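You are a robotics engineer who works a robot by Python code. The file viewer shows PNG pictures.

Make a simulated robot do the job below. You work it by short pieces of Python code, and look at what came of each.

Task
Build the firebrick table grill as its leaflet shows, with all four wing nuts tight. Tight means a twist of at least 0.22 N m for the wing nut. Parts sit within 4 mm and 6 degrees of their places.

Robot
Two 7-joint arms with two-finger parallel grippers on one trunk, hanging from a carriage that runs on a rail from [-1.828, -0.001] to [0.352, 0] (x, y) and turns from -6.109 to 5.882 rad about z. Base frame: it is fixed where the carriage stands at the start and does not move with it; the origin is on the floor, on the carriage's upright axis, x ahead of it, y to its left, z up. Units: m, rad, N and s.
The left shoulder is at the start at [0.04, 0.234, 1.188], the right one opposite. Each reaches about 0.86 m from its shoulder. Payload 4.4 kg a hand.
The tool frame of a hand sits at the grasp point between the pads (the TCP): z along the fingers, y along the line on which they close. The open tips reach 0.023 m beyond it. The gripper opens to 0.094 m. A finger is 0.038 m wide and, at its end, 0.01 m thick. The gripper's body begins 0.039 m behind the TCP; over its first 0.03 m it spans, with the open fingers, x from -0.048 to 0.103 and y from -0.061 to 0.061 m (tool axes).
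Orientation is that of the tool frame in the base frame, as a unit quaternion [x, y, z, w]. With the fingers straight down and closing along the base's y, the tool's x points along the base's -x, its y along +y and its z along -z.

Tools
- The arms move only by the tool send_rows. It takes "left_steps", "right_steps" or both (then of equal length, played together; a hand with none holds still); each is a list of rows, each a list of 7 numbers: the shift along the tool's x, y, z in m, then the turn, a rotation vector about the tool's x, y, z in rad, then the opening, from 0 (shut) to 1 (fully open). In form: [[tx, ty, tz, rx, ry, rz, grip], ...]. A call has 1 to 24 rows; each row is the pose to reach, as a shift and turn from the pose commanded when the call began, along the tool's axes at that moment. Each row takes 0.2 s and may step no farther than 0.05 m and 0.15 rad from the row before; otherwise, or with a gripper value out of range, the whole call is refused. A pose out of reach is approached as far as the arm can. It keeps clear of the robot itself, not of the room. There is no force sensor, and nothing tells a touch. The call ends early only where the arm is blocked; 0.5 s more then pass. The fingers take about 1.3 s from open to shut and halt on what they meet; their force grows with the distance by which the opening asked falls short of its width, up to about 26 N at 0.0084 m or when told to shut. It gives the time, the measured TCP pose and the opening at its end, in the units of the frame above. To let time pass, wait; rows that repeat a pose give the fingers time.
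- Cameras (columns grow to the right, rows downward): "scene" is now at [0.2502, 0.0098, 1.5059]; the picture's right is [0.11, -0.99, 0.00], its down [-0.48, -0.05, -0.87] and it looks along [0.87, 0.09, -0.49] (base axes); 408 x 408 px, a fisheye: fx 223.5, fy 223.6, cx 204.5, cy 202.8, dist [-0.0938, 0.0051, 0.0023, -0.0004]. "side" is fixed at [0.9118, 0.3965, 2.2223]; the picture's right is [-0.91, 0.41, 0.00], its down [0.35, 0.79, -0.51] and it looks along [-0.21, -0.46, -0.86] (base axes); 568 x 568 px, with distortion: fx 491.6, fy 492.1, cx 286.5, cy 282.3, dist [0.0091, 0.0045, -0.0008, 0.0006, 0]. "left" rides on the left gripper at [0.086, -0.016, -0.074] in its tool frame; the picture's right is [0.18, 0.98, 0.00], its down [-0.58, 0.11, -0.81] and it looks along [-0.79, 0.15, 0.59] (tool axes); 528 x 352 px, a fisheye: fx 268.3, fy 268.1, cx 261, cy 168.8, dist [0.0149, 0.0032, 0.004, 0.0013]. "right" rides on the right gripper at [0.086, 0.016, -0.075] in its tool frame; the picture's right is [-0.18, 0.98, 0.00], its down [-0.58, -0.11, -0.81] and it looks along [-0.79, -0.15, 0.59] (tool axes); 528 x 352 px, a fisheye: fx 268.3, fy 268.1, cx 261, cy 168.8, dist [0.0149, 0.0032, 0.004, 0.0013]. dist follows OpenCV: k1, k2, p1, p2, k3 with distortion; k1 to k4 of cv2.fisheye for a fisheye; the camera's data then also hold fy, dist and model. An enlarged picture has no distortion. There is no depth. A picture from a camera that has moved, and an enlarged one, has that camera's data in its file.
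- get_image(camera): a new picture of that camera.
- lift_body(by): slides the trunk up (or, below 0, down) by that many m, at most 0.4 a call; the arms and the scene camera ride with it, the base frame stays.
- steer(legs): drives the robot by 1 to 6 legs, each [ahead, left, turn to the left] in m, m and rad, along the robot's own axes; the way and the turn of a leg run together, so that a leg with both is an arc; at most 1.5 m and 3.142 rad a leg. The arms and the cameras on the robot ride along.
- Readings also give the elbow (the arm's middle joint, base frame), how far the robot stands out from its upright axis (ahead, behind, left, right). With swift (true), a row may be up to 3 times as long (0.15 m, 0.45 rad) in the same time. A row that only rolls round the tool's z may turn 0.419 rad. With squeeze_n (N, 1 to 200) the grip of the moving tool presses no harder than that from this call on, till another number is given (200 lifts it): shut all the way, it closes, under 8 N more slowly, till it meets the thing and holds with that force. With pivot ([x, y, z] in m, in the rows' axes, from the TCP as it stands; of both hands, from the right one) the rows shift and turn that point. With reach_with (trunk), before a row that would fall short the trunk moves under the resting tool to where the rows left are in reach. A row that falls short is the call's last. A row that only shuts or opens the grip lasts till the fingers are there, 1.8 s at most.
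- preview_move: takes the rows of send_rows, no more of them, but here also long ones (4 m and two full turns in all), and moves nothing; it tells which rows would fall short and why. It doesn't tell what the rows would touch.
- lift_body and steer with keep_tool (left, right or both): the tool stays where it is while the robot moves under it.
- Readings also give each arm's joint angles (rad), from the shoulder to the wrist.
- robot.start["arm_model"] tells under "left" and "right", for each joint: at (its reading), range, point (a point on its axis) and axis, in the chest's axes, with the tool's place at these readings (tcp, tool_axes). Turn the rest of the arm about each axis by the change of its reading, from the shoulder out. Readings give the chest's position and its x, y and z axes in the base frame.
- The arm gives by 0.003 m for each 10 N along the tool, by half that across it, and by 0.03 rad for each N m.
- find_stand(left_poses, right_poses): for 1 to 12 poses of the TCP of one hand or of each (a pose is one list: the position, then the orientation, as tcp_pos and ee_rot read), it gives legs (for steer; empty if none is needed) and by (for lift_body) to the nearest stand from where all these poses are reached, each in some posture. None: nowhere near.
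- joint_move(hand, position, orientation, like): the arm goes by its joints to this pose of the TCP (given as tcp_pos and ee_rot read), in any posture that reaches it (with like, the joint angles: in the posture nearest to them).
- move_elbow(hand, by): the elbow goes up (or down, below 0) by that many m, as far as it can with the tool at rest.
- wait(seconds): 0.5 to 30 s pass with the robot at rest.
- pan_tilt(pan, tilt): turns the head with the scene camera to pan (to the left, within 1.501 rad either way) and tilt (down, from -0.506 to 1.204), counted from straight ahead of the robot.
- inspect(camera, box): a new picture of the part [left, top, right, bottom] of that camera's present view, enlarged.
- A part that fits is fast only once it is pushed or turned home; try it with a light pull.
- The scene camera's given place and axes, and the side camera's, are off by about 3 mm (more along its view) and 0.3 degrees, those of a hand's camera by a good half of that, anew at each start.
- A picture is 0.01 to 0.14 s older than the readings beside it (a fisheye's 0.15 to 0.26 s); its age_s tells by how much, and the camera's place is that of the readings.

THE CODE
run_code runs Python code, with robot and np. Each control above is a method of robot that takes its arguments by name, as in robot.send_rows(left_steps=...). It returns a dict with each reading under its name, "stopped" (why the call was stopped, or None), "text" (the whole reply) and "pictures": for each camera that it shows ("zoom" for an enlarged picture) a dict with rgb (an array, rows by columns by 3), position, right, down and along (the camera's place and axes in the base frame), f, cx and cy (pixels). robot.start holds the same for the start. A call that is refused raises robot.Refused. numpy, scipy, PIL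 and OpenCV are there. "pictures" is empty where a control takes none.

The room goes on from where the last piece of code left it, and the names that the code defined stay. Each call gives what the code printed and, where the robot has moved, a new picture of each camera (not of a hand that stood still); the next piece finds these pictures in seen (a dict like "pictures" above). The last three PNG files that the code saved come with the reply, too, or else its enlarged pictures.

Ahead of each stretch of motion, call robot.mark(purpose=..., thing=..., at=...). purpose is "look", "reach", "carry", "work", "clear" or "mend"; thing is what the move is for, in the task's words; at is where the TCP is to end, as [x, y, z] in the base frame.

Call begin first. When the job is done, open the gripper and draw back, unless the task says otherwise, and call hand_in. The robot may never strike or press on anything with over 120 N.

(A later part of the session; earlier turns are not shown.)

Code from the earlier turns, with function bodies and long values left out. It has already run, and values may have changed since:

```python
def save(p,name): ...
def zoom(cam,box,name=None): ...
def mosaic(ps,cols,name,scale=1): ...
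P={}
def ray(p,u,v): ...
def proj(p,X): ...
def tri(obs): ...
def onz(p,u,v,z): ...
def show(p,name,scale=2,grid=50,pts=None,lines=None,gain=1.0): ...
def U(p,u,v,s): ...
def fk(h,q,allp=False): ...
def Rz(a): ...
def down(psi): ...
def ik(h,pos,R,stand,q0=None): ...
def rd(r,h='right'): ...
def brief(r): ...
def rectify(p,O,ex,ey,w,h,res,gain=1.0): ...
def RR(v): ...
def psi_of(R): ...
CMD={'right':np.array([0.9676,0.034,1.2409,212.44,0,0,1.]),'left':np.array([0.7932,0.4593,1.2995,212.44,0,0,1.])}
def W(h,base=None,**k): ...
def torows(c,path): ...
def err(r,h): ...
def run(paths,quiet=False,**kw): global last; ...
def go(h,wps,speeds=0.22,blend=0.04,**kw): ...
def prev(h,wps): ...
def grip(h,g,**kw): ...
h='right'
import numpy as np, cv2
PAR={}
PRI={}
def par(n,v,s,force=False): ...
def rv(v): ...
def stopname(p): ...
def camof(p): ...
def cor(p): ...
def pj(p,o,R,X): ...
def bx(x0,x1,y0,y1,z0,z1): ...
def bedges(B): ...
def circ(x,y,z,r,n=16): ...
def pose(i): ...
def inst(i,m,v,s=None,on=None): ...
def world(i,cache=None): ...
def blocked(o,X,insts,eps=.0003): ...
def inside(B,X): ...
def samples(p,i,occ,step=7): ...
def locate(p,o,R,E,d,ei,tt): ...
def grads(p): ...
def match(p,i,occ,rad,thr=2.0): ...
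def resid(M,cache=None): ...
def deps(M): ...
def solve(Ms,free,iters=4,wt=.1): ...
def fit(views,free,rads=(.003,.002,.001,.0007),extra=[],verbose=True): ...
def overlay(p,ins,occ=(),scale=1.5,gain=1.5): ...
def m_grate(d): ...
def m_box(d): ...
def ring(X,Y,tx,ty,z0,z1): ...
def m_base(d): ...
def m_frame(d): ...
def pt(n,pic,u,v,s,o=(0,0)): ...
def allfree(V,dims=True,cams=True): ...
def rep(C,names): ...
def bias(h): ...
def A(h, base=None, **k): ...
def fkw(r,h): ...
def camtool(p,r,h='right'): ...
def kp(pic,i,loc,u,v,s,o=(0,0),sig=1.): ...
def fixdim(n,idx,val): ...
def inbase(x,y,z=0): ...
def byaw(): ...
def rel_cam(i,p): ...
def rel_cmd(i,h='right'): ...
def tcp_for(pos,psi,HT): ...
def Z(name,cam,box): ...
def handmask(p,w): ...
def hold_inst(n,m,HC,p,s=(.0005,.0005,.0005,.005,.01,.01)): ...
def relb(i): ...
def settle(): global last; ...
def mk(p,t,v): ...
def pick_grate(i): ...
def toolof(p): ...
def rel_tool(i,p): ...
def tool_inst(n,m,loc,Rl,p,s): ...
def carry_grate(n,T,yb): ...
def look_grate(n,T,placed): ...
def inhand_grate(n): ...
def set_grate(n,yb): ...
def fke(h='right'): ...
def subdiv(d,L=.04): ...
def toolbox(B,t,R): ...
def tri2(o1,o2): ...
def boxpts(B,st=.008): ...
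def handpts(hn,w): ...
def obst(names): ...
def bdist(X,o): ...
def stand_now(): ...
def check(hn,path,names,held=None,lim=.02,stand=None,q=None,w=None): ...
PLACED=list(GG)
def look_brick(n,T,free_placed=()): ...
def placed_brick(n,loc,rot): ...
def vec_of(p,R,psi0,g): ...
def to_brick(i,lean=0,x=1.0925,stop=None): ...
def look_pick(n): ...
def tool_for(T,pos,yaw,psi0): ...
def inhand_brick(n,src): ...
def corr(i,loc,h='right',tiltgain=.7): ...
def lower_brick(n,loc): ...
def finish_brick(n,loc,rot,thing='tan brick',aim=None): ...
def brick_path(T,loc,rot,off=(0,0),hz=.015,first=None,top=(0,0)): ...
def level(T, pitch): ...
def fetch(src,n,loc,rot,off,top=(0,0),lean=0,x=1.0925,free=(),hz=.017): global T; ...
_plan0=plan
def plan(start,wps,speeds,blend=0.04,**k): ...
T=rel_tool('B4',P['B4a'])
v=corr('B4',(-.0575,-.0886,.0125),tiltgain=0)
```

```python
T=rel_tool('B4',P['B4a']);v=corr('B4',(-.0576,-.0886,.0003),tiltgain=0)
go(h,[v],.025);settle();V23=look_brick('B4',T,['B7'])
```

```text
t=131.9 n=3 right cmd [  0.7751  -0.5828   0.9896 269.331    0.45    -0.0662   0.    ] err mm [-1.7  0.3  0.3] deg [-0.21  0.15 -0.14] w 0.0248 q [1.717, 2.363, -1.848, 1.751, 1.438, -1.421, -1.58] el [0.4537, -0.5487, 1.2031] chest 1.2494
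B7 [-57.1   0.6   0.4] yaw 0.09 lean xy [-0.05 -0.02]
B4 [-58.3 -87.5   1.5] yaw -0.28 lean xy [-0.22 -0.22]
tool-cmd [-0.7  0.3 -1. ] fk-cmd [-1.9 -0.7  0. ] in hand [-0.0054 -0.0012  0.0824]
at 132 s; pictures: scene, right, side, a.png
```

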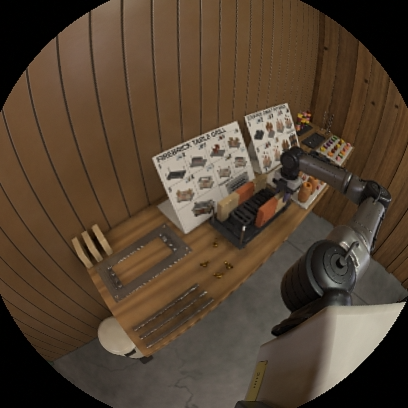

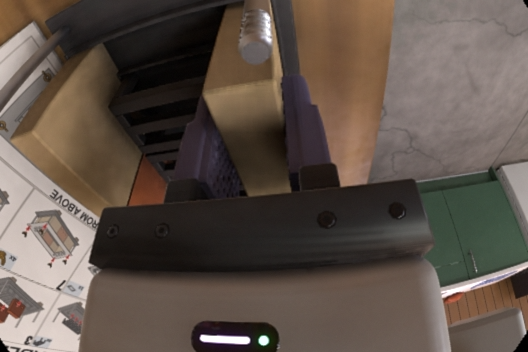

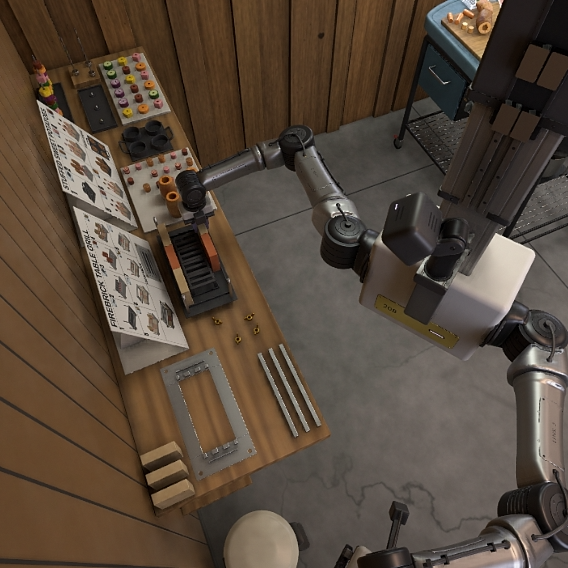

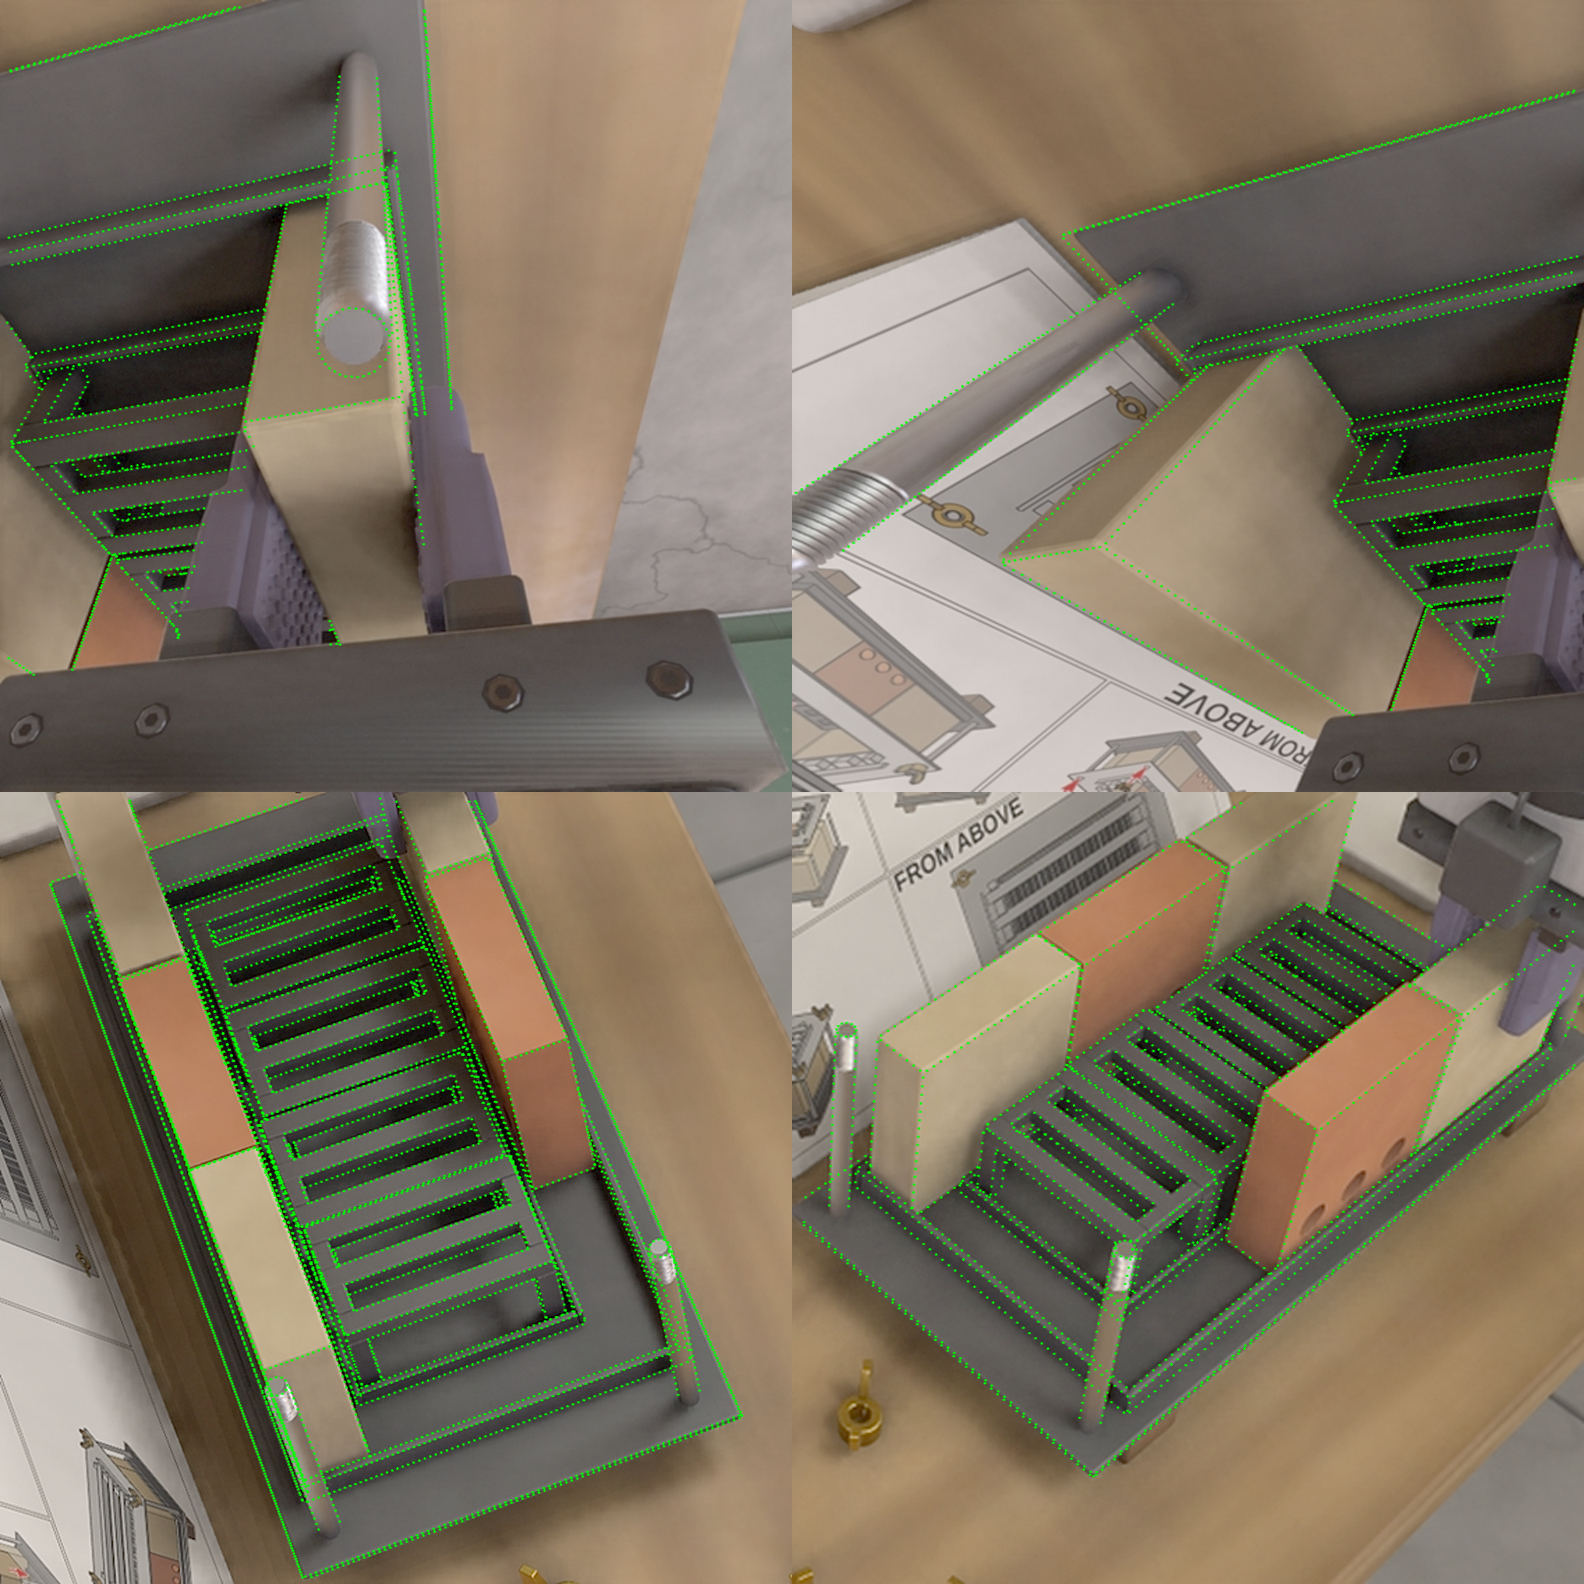

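```python
finish_brick('B4',(-.058,-.088),np.pi/2,aim=(-.0582,-.0884))
V24=fetch('b3','B3',(-.0578,.0893),np.pi/2,(-.0005,.002),top=(-.002,.002),free=['B4','B7'],hz=.018)
```

```text
ikerr 0.000 q [ 1.45  0.71 -1.73  1.06  1.6  -1.32  0.92] n 24 ['fing-b2 3@23', 'fing-b3 6@23', 'fing-B4 6@0']
t=139.2 n=24 right cmd [  1.0925   0.033    0.965  180.3      0.16     0.       0.4043] err mm [-1.6  0.   0. ] deg [-0.16  0.11  0.16] w 0.038 q [1.449, 0.712, -1.733, 1.075, 1.606, -1.314, 0.925] el [0.8779, -0.2032, 1.2115] chest 1.2519
B3h:B3 175/183 0.5;
in hand [-0.0055 -0.0012  0.0861] [0.0649 0.6912 0.2792]
ikerr 0.000 q [ 1.82  2.3  -1.92  2.24  1.35 -1.54 -1.02] n 23 ['fing-b2 12@0', 'held-table 7@0', 'held-base 7@22', 'held-G3 9@22', 'held-G4 7@22', 'held-B7 3@22']
t=145.2 n=23 right cmd [  0.7769  -0.4041   1.0089 269.3932   0.5599  -0.0063   0.    ] err mm [-1.9 -1.8 -0.8] deg [ 0.09  0.   -0.2 ] w 0.0247 q [1.632, 2.271, -1.854, 2.241, 1.4, -1.407, -1.0] el [0.4833, -0.5507, 1.2257] chest 1.2494
B4 [-58.  -88.2   0.3] yaw 0.22 lean xy [-0.02 -0.  ]
B7 [-56.9   0.8   0.1] yaw 0.20 lean xy [0.13 0.  ]
B3 [-61.1  90.   17.1] yaw 0.21 lean xy [ 0.07 -0.63]
tool-cmd [-2.6 -1.7 -1.5] fk-cmd [-2.  -1.  -0.2] in hand [-0.0057 -0.001   0.0855]
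at 146 s; pictures: scene, right, side, a.png
```

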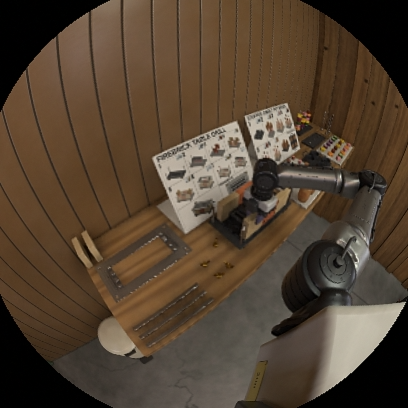

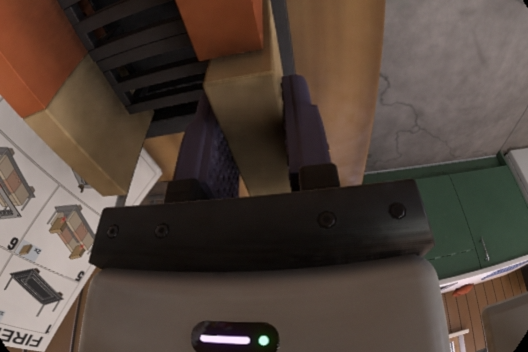

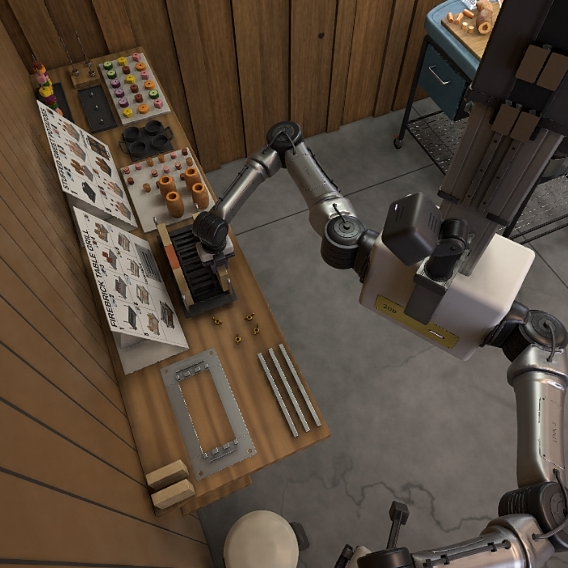

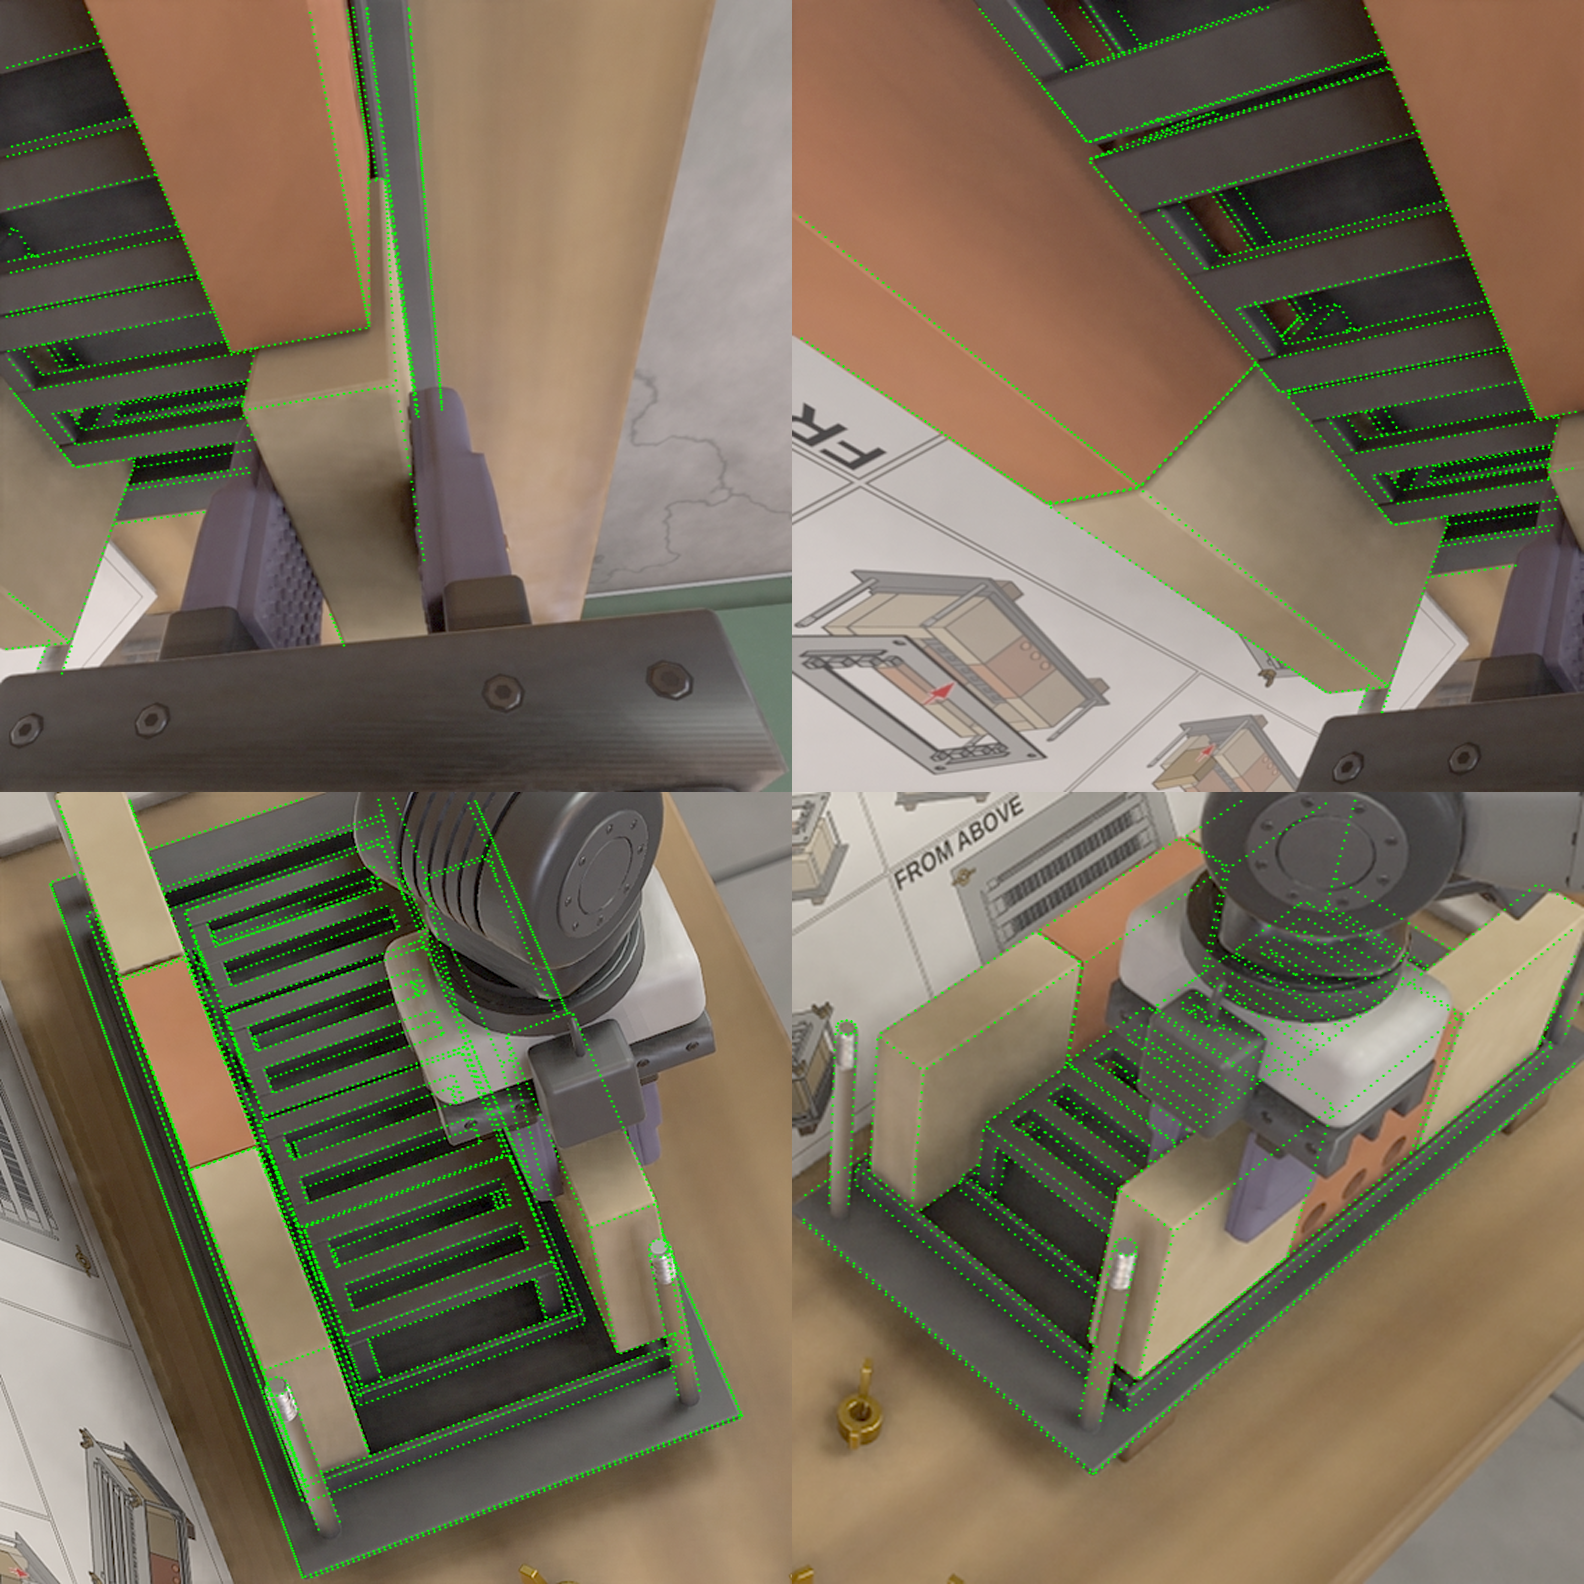

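```python
def align_brick(n,loc,z=.013,g=.4,free=()):
    T=rel_tool(n,P[n+'a']);e=toolof(P[n+'a'])[0]-CMD[h][:3]-[-.0005,0,0]
    v=corr(n,(loc[0],loc[1],z),tiltgain=.5);v[:2]+=g*e[:2];go(h,[v],.015);settle();return look_brick(n,T,free)
V25=align_brick('B3',(-.0576,.0890))
```

```text
t=146.3 n=2 right cmd [  0.7795  -0.4054   1.0048 269.1843   0.2446  -0.0351   0.    ] err mm [-2.7 -1.7 -0.1] deg [0.24 0.03 0.01] w 0.0247 q [1.632, 2.26, -1.866, 2.229, 1.395, -1.396, -1.002] el [0.4896, -0.5516, 1.2277] chest 1.2494
B3 [-58.8  89.5  13.7] yaw -0.05 lean xy [ 0.9  -0.77]
tool-cmd [-2.  -1.7  0.2] fk-cmd [-1.1 -0.8 -0.2] in hand [-0.0064 -0.0011  0.0866]
at 147 s; pictures: scene, right, side, a.png
```

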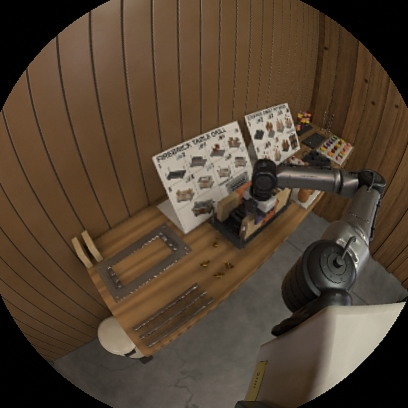

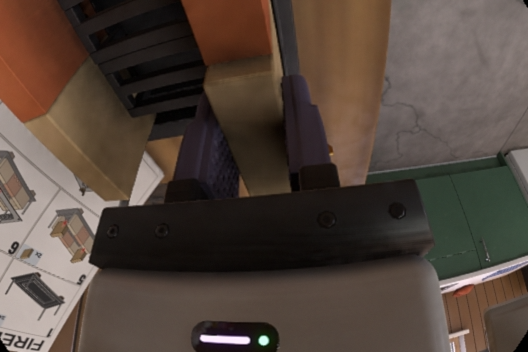

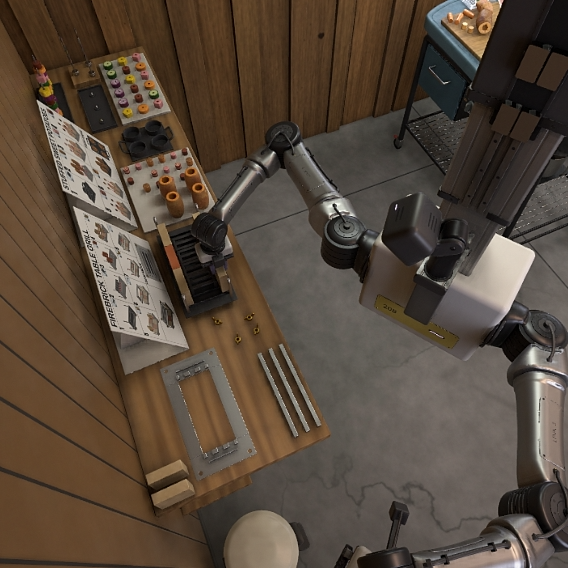

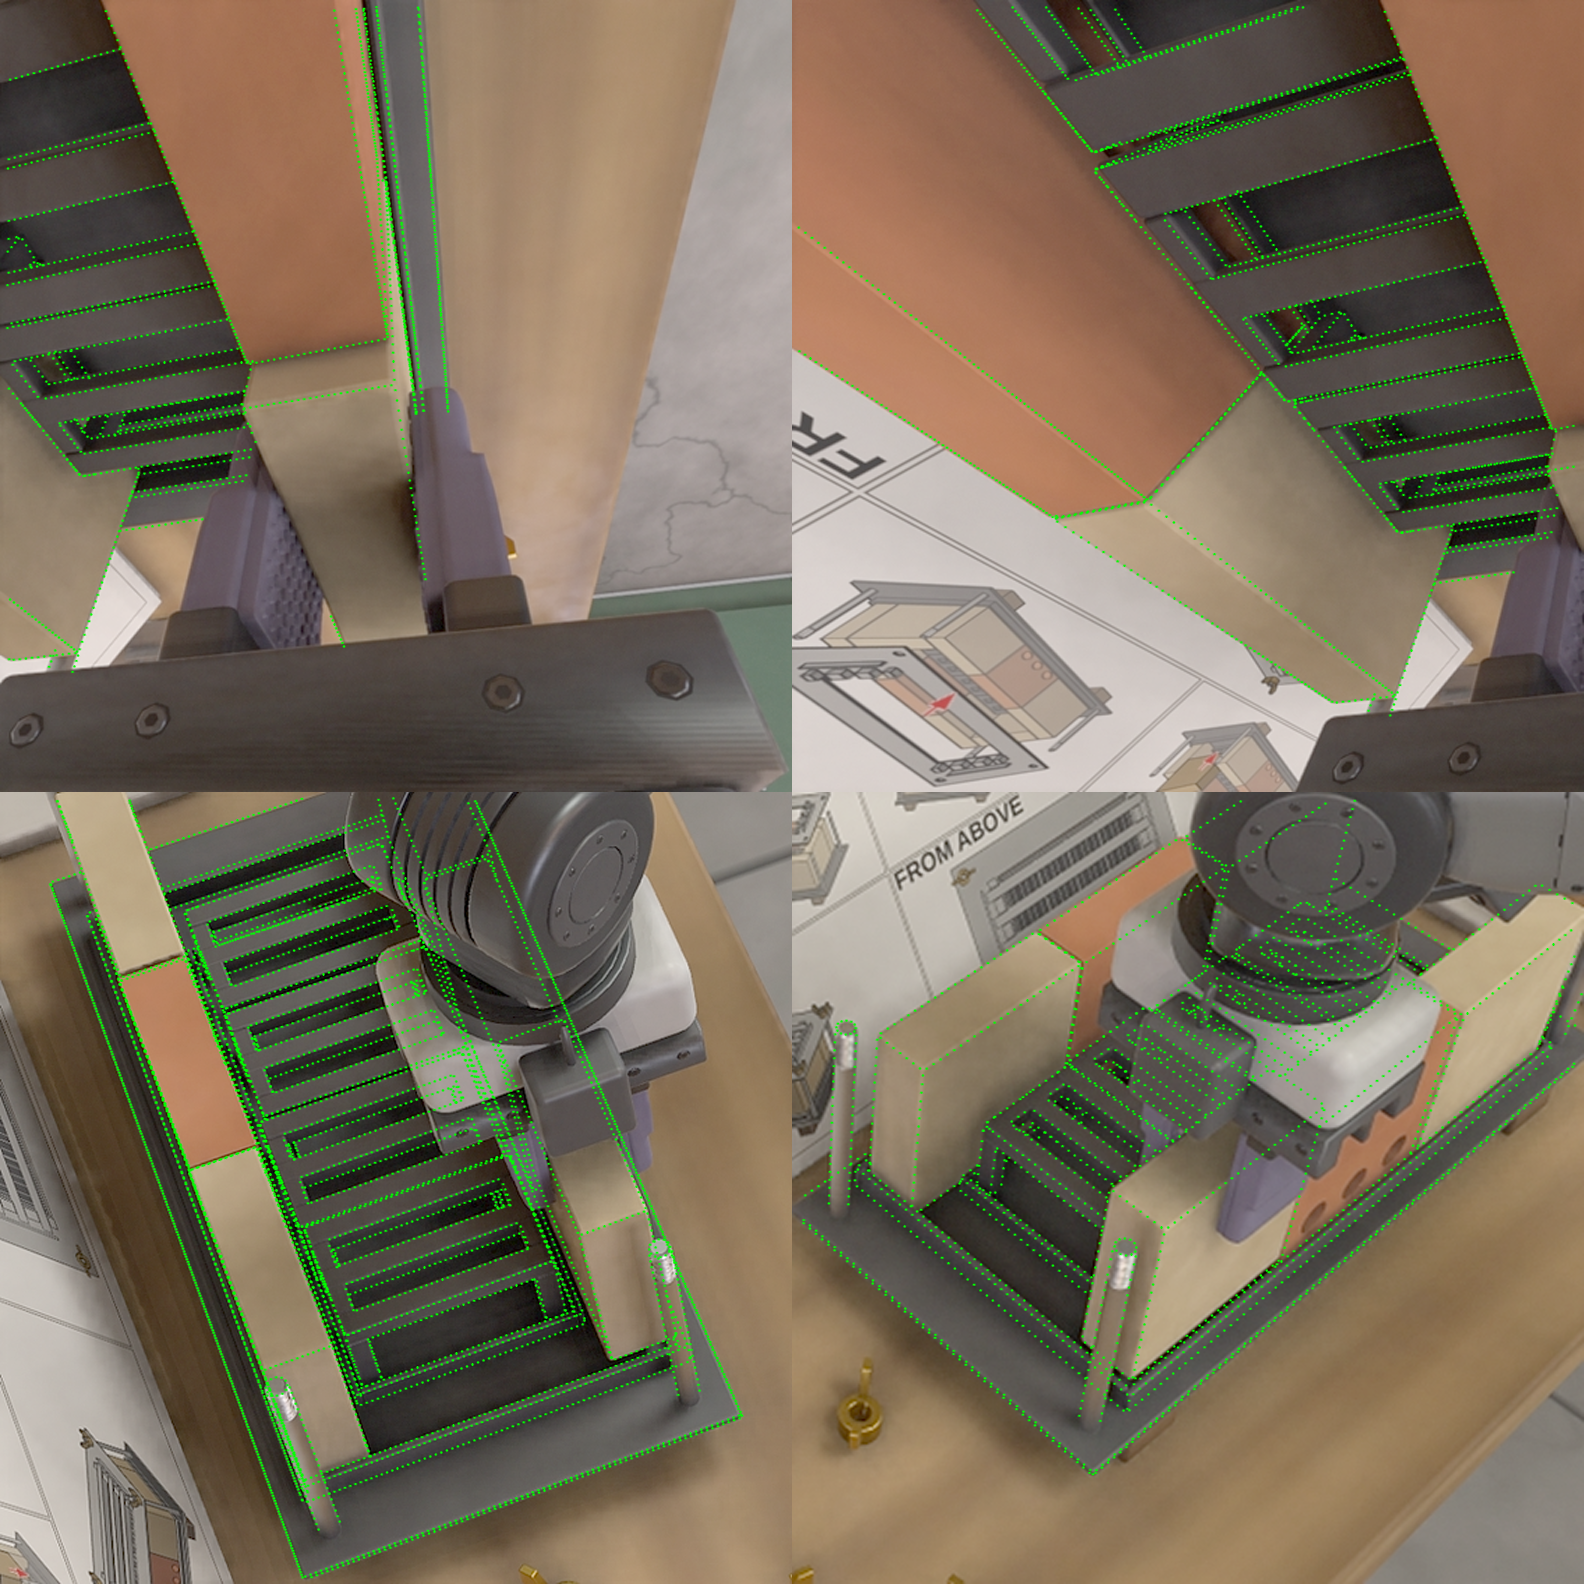

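```python
T=rel_tool('B3',P['B3a']);v=corr('B3',(-.0576,.0888,.0125),tiltgain=.5)
go(h,[v,W(h,v,dz=-.0055)],[.01,.02],blend=0);settle();V26=look_brick('B3',T,['B7'])
```

```text
t=147.7 n=3 right cmd [  0.78    -0.4055   0.9981 269.2315  -0.1479  -0.4813   0.    ] err mm [-1.1 -0.3 -0.6] deg [ 0.14 -0.17  0.04] w 0.0247 q [1.63, 2.257, -1.883, 2.232, 1.368, -1.377, -0.991] el [0.4885, -0.5515, 1.227] chest 1.2494
B7 [-58.2   0.2   0.7] yaw 0.18 lean xy [ 0.13 -0.03]
B3 [-58.   89.    7.6] yaw -0.42 lean xy [-0.13 -0.33]
tool-cmd [-3.7 -1.3  0.6] fk-cmd [-1.2 -0.4  0.8] in hand [-0.0066 -0.0011  0.0864]
at 148 s; pictures: scene, right, side, a.png
```

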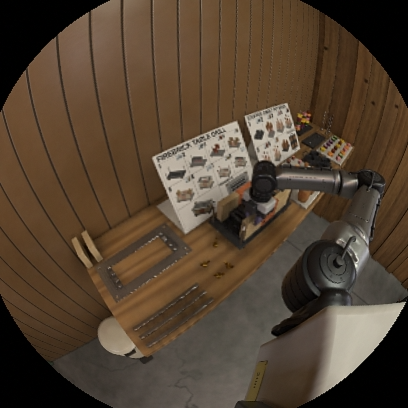

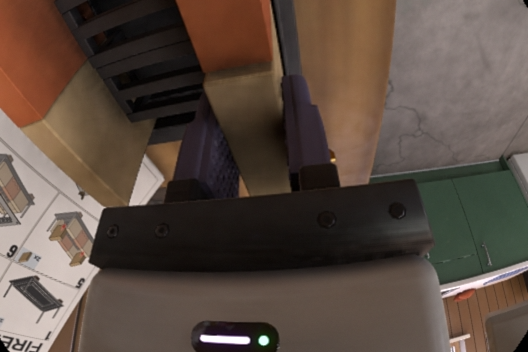

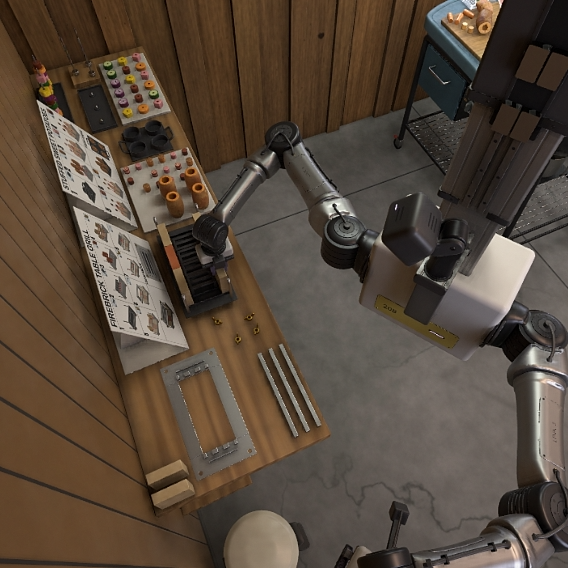

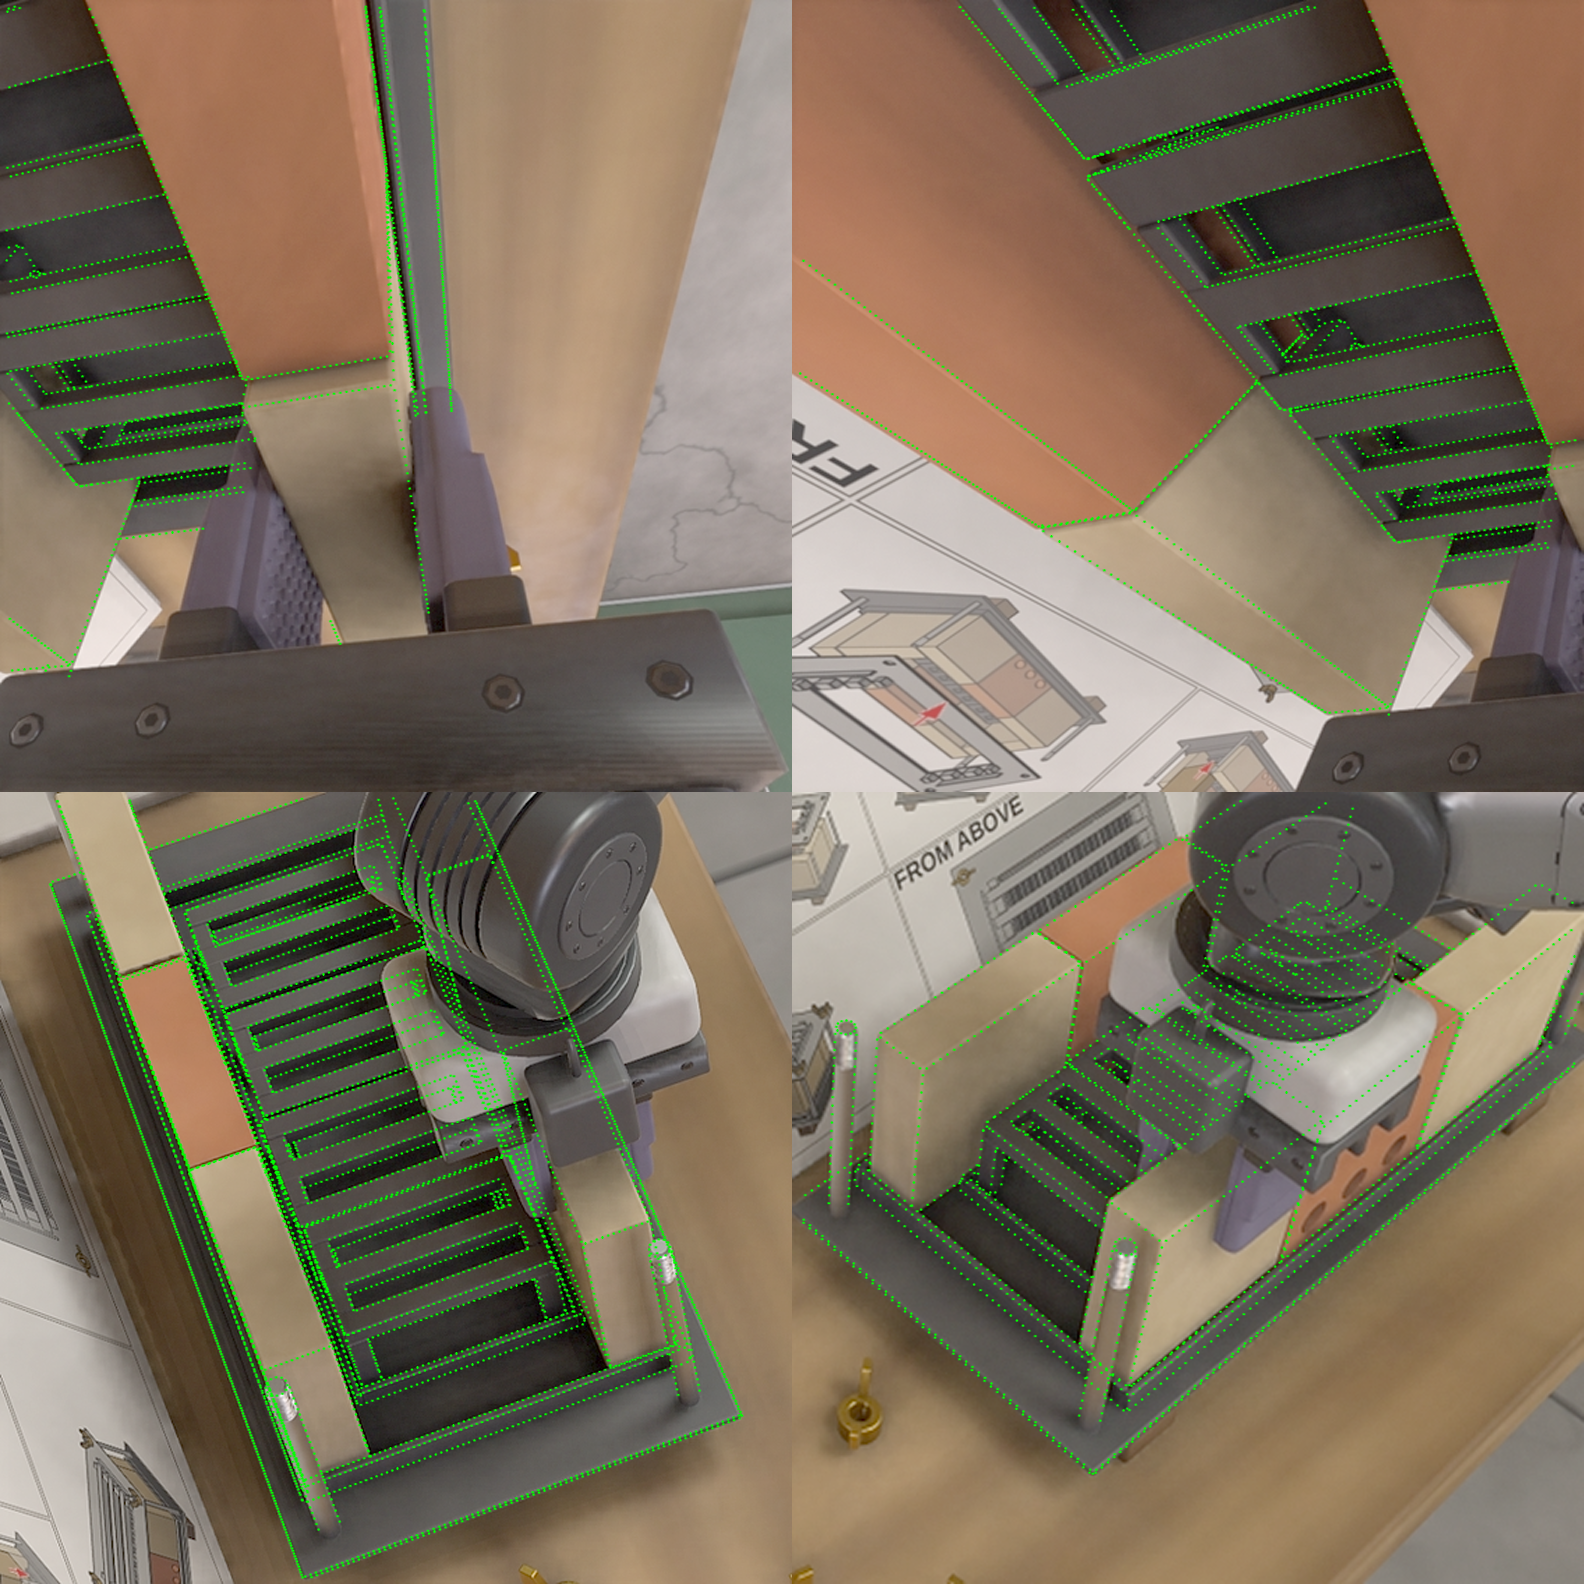

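```python
inst('B7','brick',[*inbase(-.057,.0006,0.0003),PAR['p_base'][3]+np.pi/2,0,0],[.0015,.0015,.0003,.015,.002,.002])
n='B3';ks=[n+c for c in 'abcd'];s=stopname(P[ks[0]]);keep=PAR[s].copy()
for dx in (-.0015,0,.0015):
    PAR[s][:]=0;PAR[s][0]=dx
    fit([(P[k],['base']+PLACED,[n]) for k in ks],[s],rads=(.0015,.001,.0006),verbose=False)
    tool_inst(n,'brick',[-.006,-.0011,.086],T[1],P[ks[0]],[.002,.001,.002,.01,.02,.02])
    Ms,C=fit([(P[k],['base',n]+PLACED,[]) for k in ks+[n+'s',n+'e']],[s,'p_'+n],rads=(.001,.0006),verbose=False)
    print(dx,relb(n)[0]*1e3,np.degrees(PAR['p_B3'][4:]),(toolof(P[ks[0]])[0]-CMD[h][:3])*1e3,sum((np.abs(resid(m))<1).sum() for m in Ms))
Z('z1','side',[195,265,245,315]);Z('z2','scene',[228,215,268,255])
mosaic([overlay(P['B3d'],['base',n]+PLACED,gain=1.8),overlay(P['B3b'],['base',n]+PLACED,gain=1.8),overlay(P['z1'],[n],['base']+PLACED,gain=2.2,scale=1.39),overlay(P['z2'],[n],['base']+PLACED,gain=2.2,scale=1.94)],2,'a.png')
```

```text
-0.0015 [-56.8541  89.0691   7.3442] [ 0.3397 -0.3748] [-2.3163 -0.7517 -0.4027] 3837
0 [-58.0471  88.7569   7.8155] [0.1553 0.272 ] [-2.8512 -1.3532  1.1124] 3559
0.0015 [-58.2174  89.2536   7.5622] [ 0.4115 -0.0993] [-3.5317 -0.7957 -0.0744] 3079
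at 148 s; pictures: a.png
```

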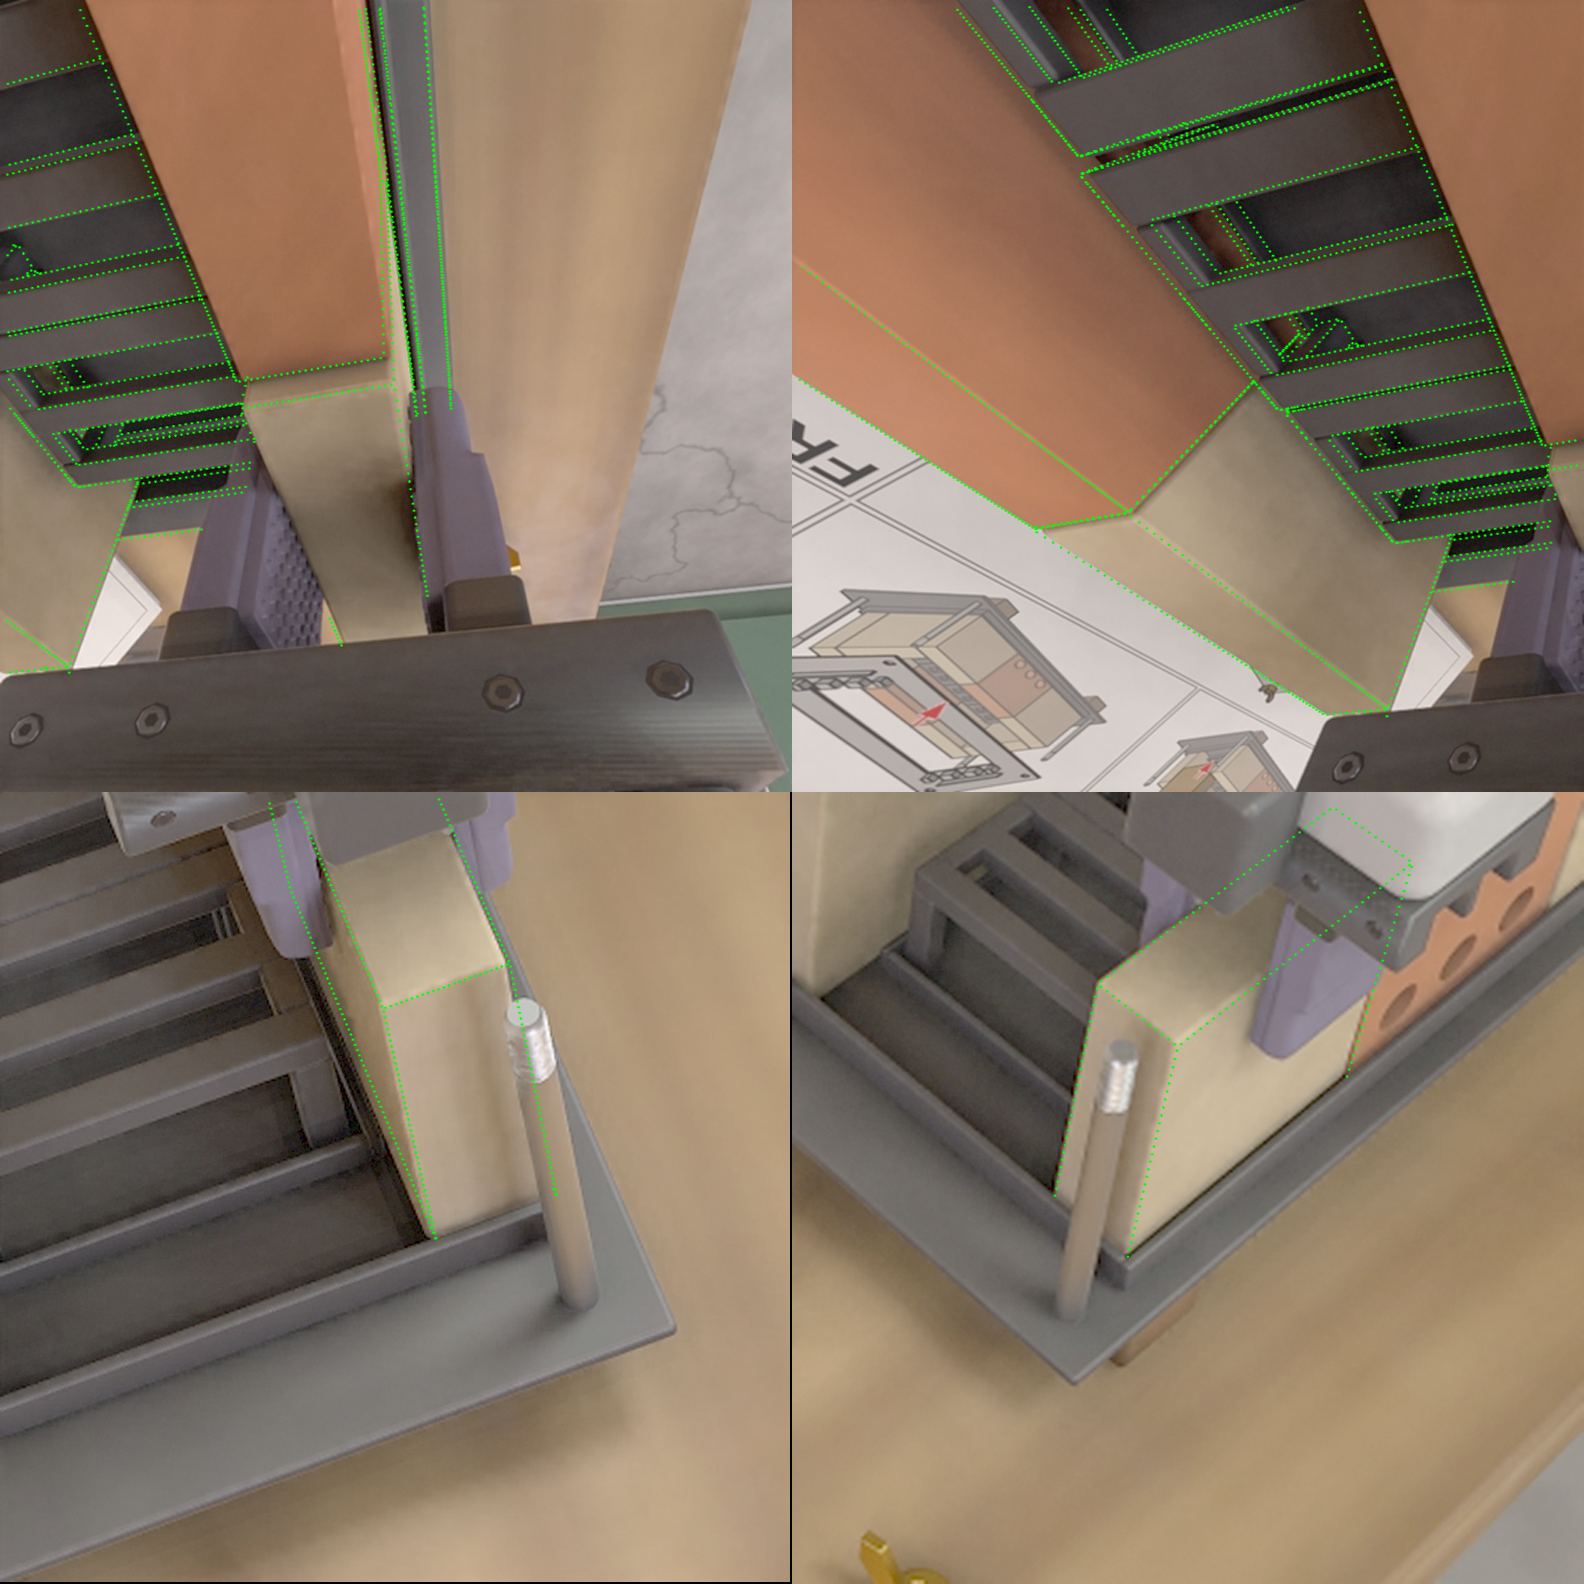

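```python
def locate_cam(V,s,starts=((0,0),(-.0015,0),(.0015,0),(0,.0015),(0,-.0015))):
    best=None
    for a,b in starts:
        PAR[s][:]=0;PAR[s][0]=a;PAR[s][1]=b
        Ms,C=fit(V,[s],rads=(.0015,.001,.0006),verbose=False);sc=sum(np.exp(-.5*(resid(m)/.7)**2).sum() for m in Ms)
        if best is None or sc>best[0]: best=(sc,PAR[s].copy())
    PAR[s][:]=best[1]
def look_brick(n,T,free_placed=(),m='brick'):
    ks=[n+'a',n+'b',n+'c',n+'d']
    for k,b in zip(ks,[[170,0,350,180],[0,0,220,200],[310,0,528,200],[120,0,420,200]]): Z(k,'right',b)
    Z(n+'s','side',[148,212,252,316]);Z(n+'e','scene',[208,175,291,258])
    s=stopname(P[ks[0]]);PRI[s]=(np.zeros(6),np.array([.0012]*3+[.003]*3))
    sg=[.002,.001,.002,.01,.02,.02]
    tool_inst(n,m,T[0],T[1],P[ks[0]],sg)
    locate_cam([(P[k],['base']+PLACED,[n]) for k in ks[1:]],s)
    se=stopname(P[n+'e']);fit([(P[n+'e'],['base']+PLACED,[n])],[se],rads=(.002,.001),verbose=False)
    tool_inst(n,m,T[0],T[1],P[ks[0]],sg)
    V=[(P[k],['base',n]+PLACED,[]) for k in ks+[n+'s',n+'e']]
    fit(V,[s,se,'p_'+n]+['p_'+g for g in free_placed],rads=(.001,.001,.0006),verbose=False)
    for g in list(free_placed)+[n]:
        a,b=pose(g);tb,Rb=pose('base');Rr=Rb.T@b;yaw=(np.degrees(np.arctan2(Rr[1,0],Rr[0,0]))+45)%90-45
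        print(g,np.round(relb(g)[0]*1e3,1),'yaw %.2f'%yaw,'lean xy',np.round(np.degrees(Rr[:2,2]),2))
    print('tool-cmd',np.round((toolof(P[ks[0]])[0]-CMD[h][:3])*1e3,1),'fk-cmd',fke(),'in hand',rel_tool(n,P[ks[0]])[0])
    mosaic([overlay(P[k],['base',n]+PLACED,gain=1.8,scale=792/P[k]['rgb'].shape[0]) for k in [n+'d',n+'b',n+'s',n+'e']],2,'a.png')
    return V
T=(np.array([-.006,-.0011,.086]),T[1])
go(h,[W(h,dx=-.0008,dz=-.002),W(h,dx=-.0010,dz=-.0075)],[.01,.02],blend=0);settle();V27=look_brick('B3',T,['B7'])
```

```text
t=149.0 n=3 right cmd [  0.779   -0.4055   0.9906 269.2315  -0.1479  -0.4813   0.    ] err mm [-1.9 -1.2  0.7] deg [-0.02  0.16 -0.04] w 0.0247 q [1.627, 2.253, -1.904, 2.227, 1.358, -1.36, -0.988] el [0.4923, -0.553, 1.2279] chest 1.2495
B7 [-56.9   0.8   0.3] yaw 0.19 lean xy [-0.01  0.  ]
B3 [-57.9  88.4   0.7] yaw 0.17 lean xy [-0.13 -0.11]
tool-cmd [-2.1 -1.5  1.3] fk-cmd [-1.3 -0.5  1.6] in hand [-0.006  -0.0011  0.0865]
at 150 s; pictures: scene, right, side, a.png
```

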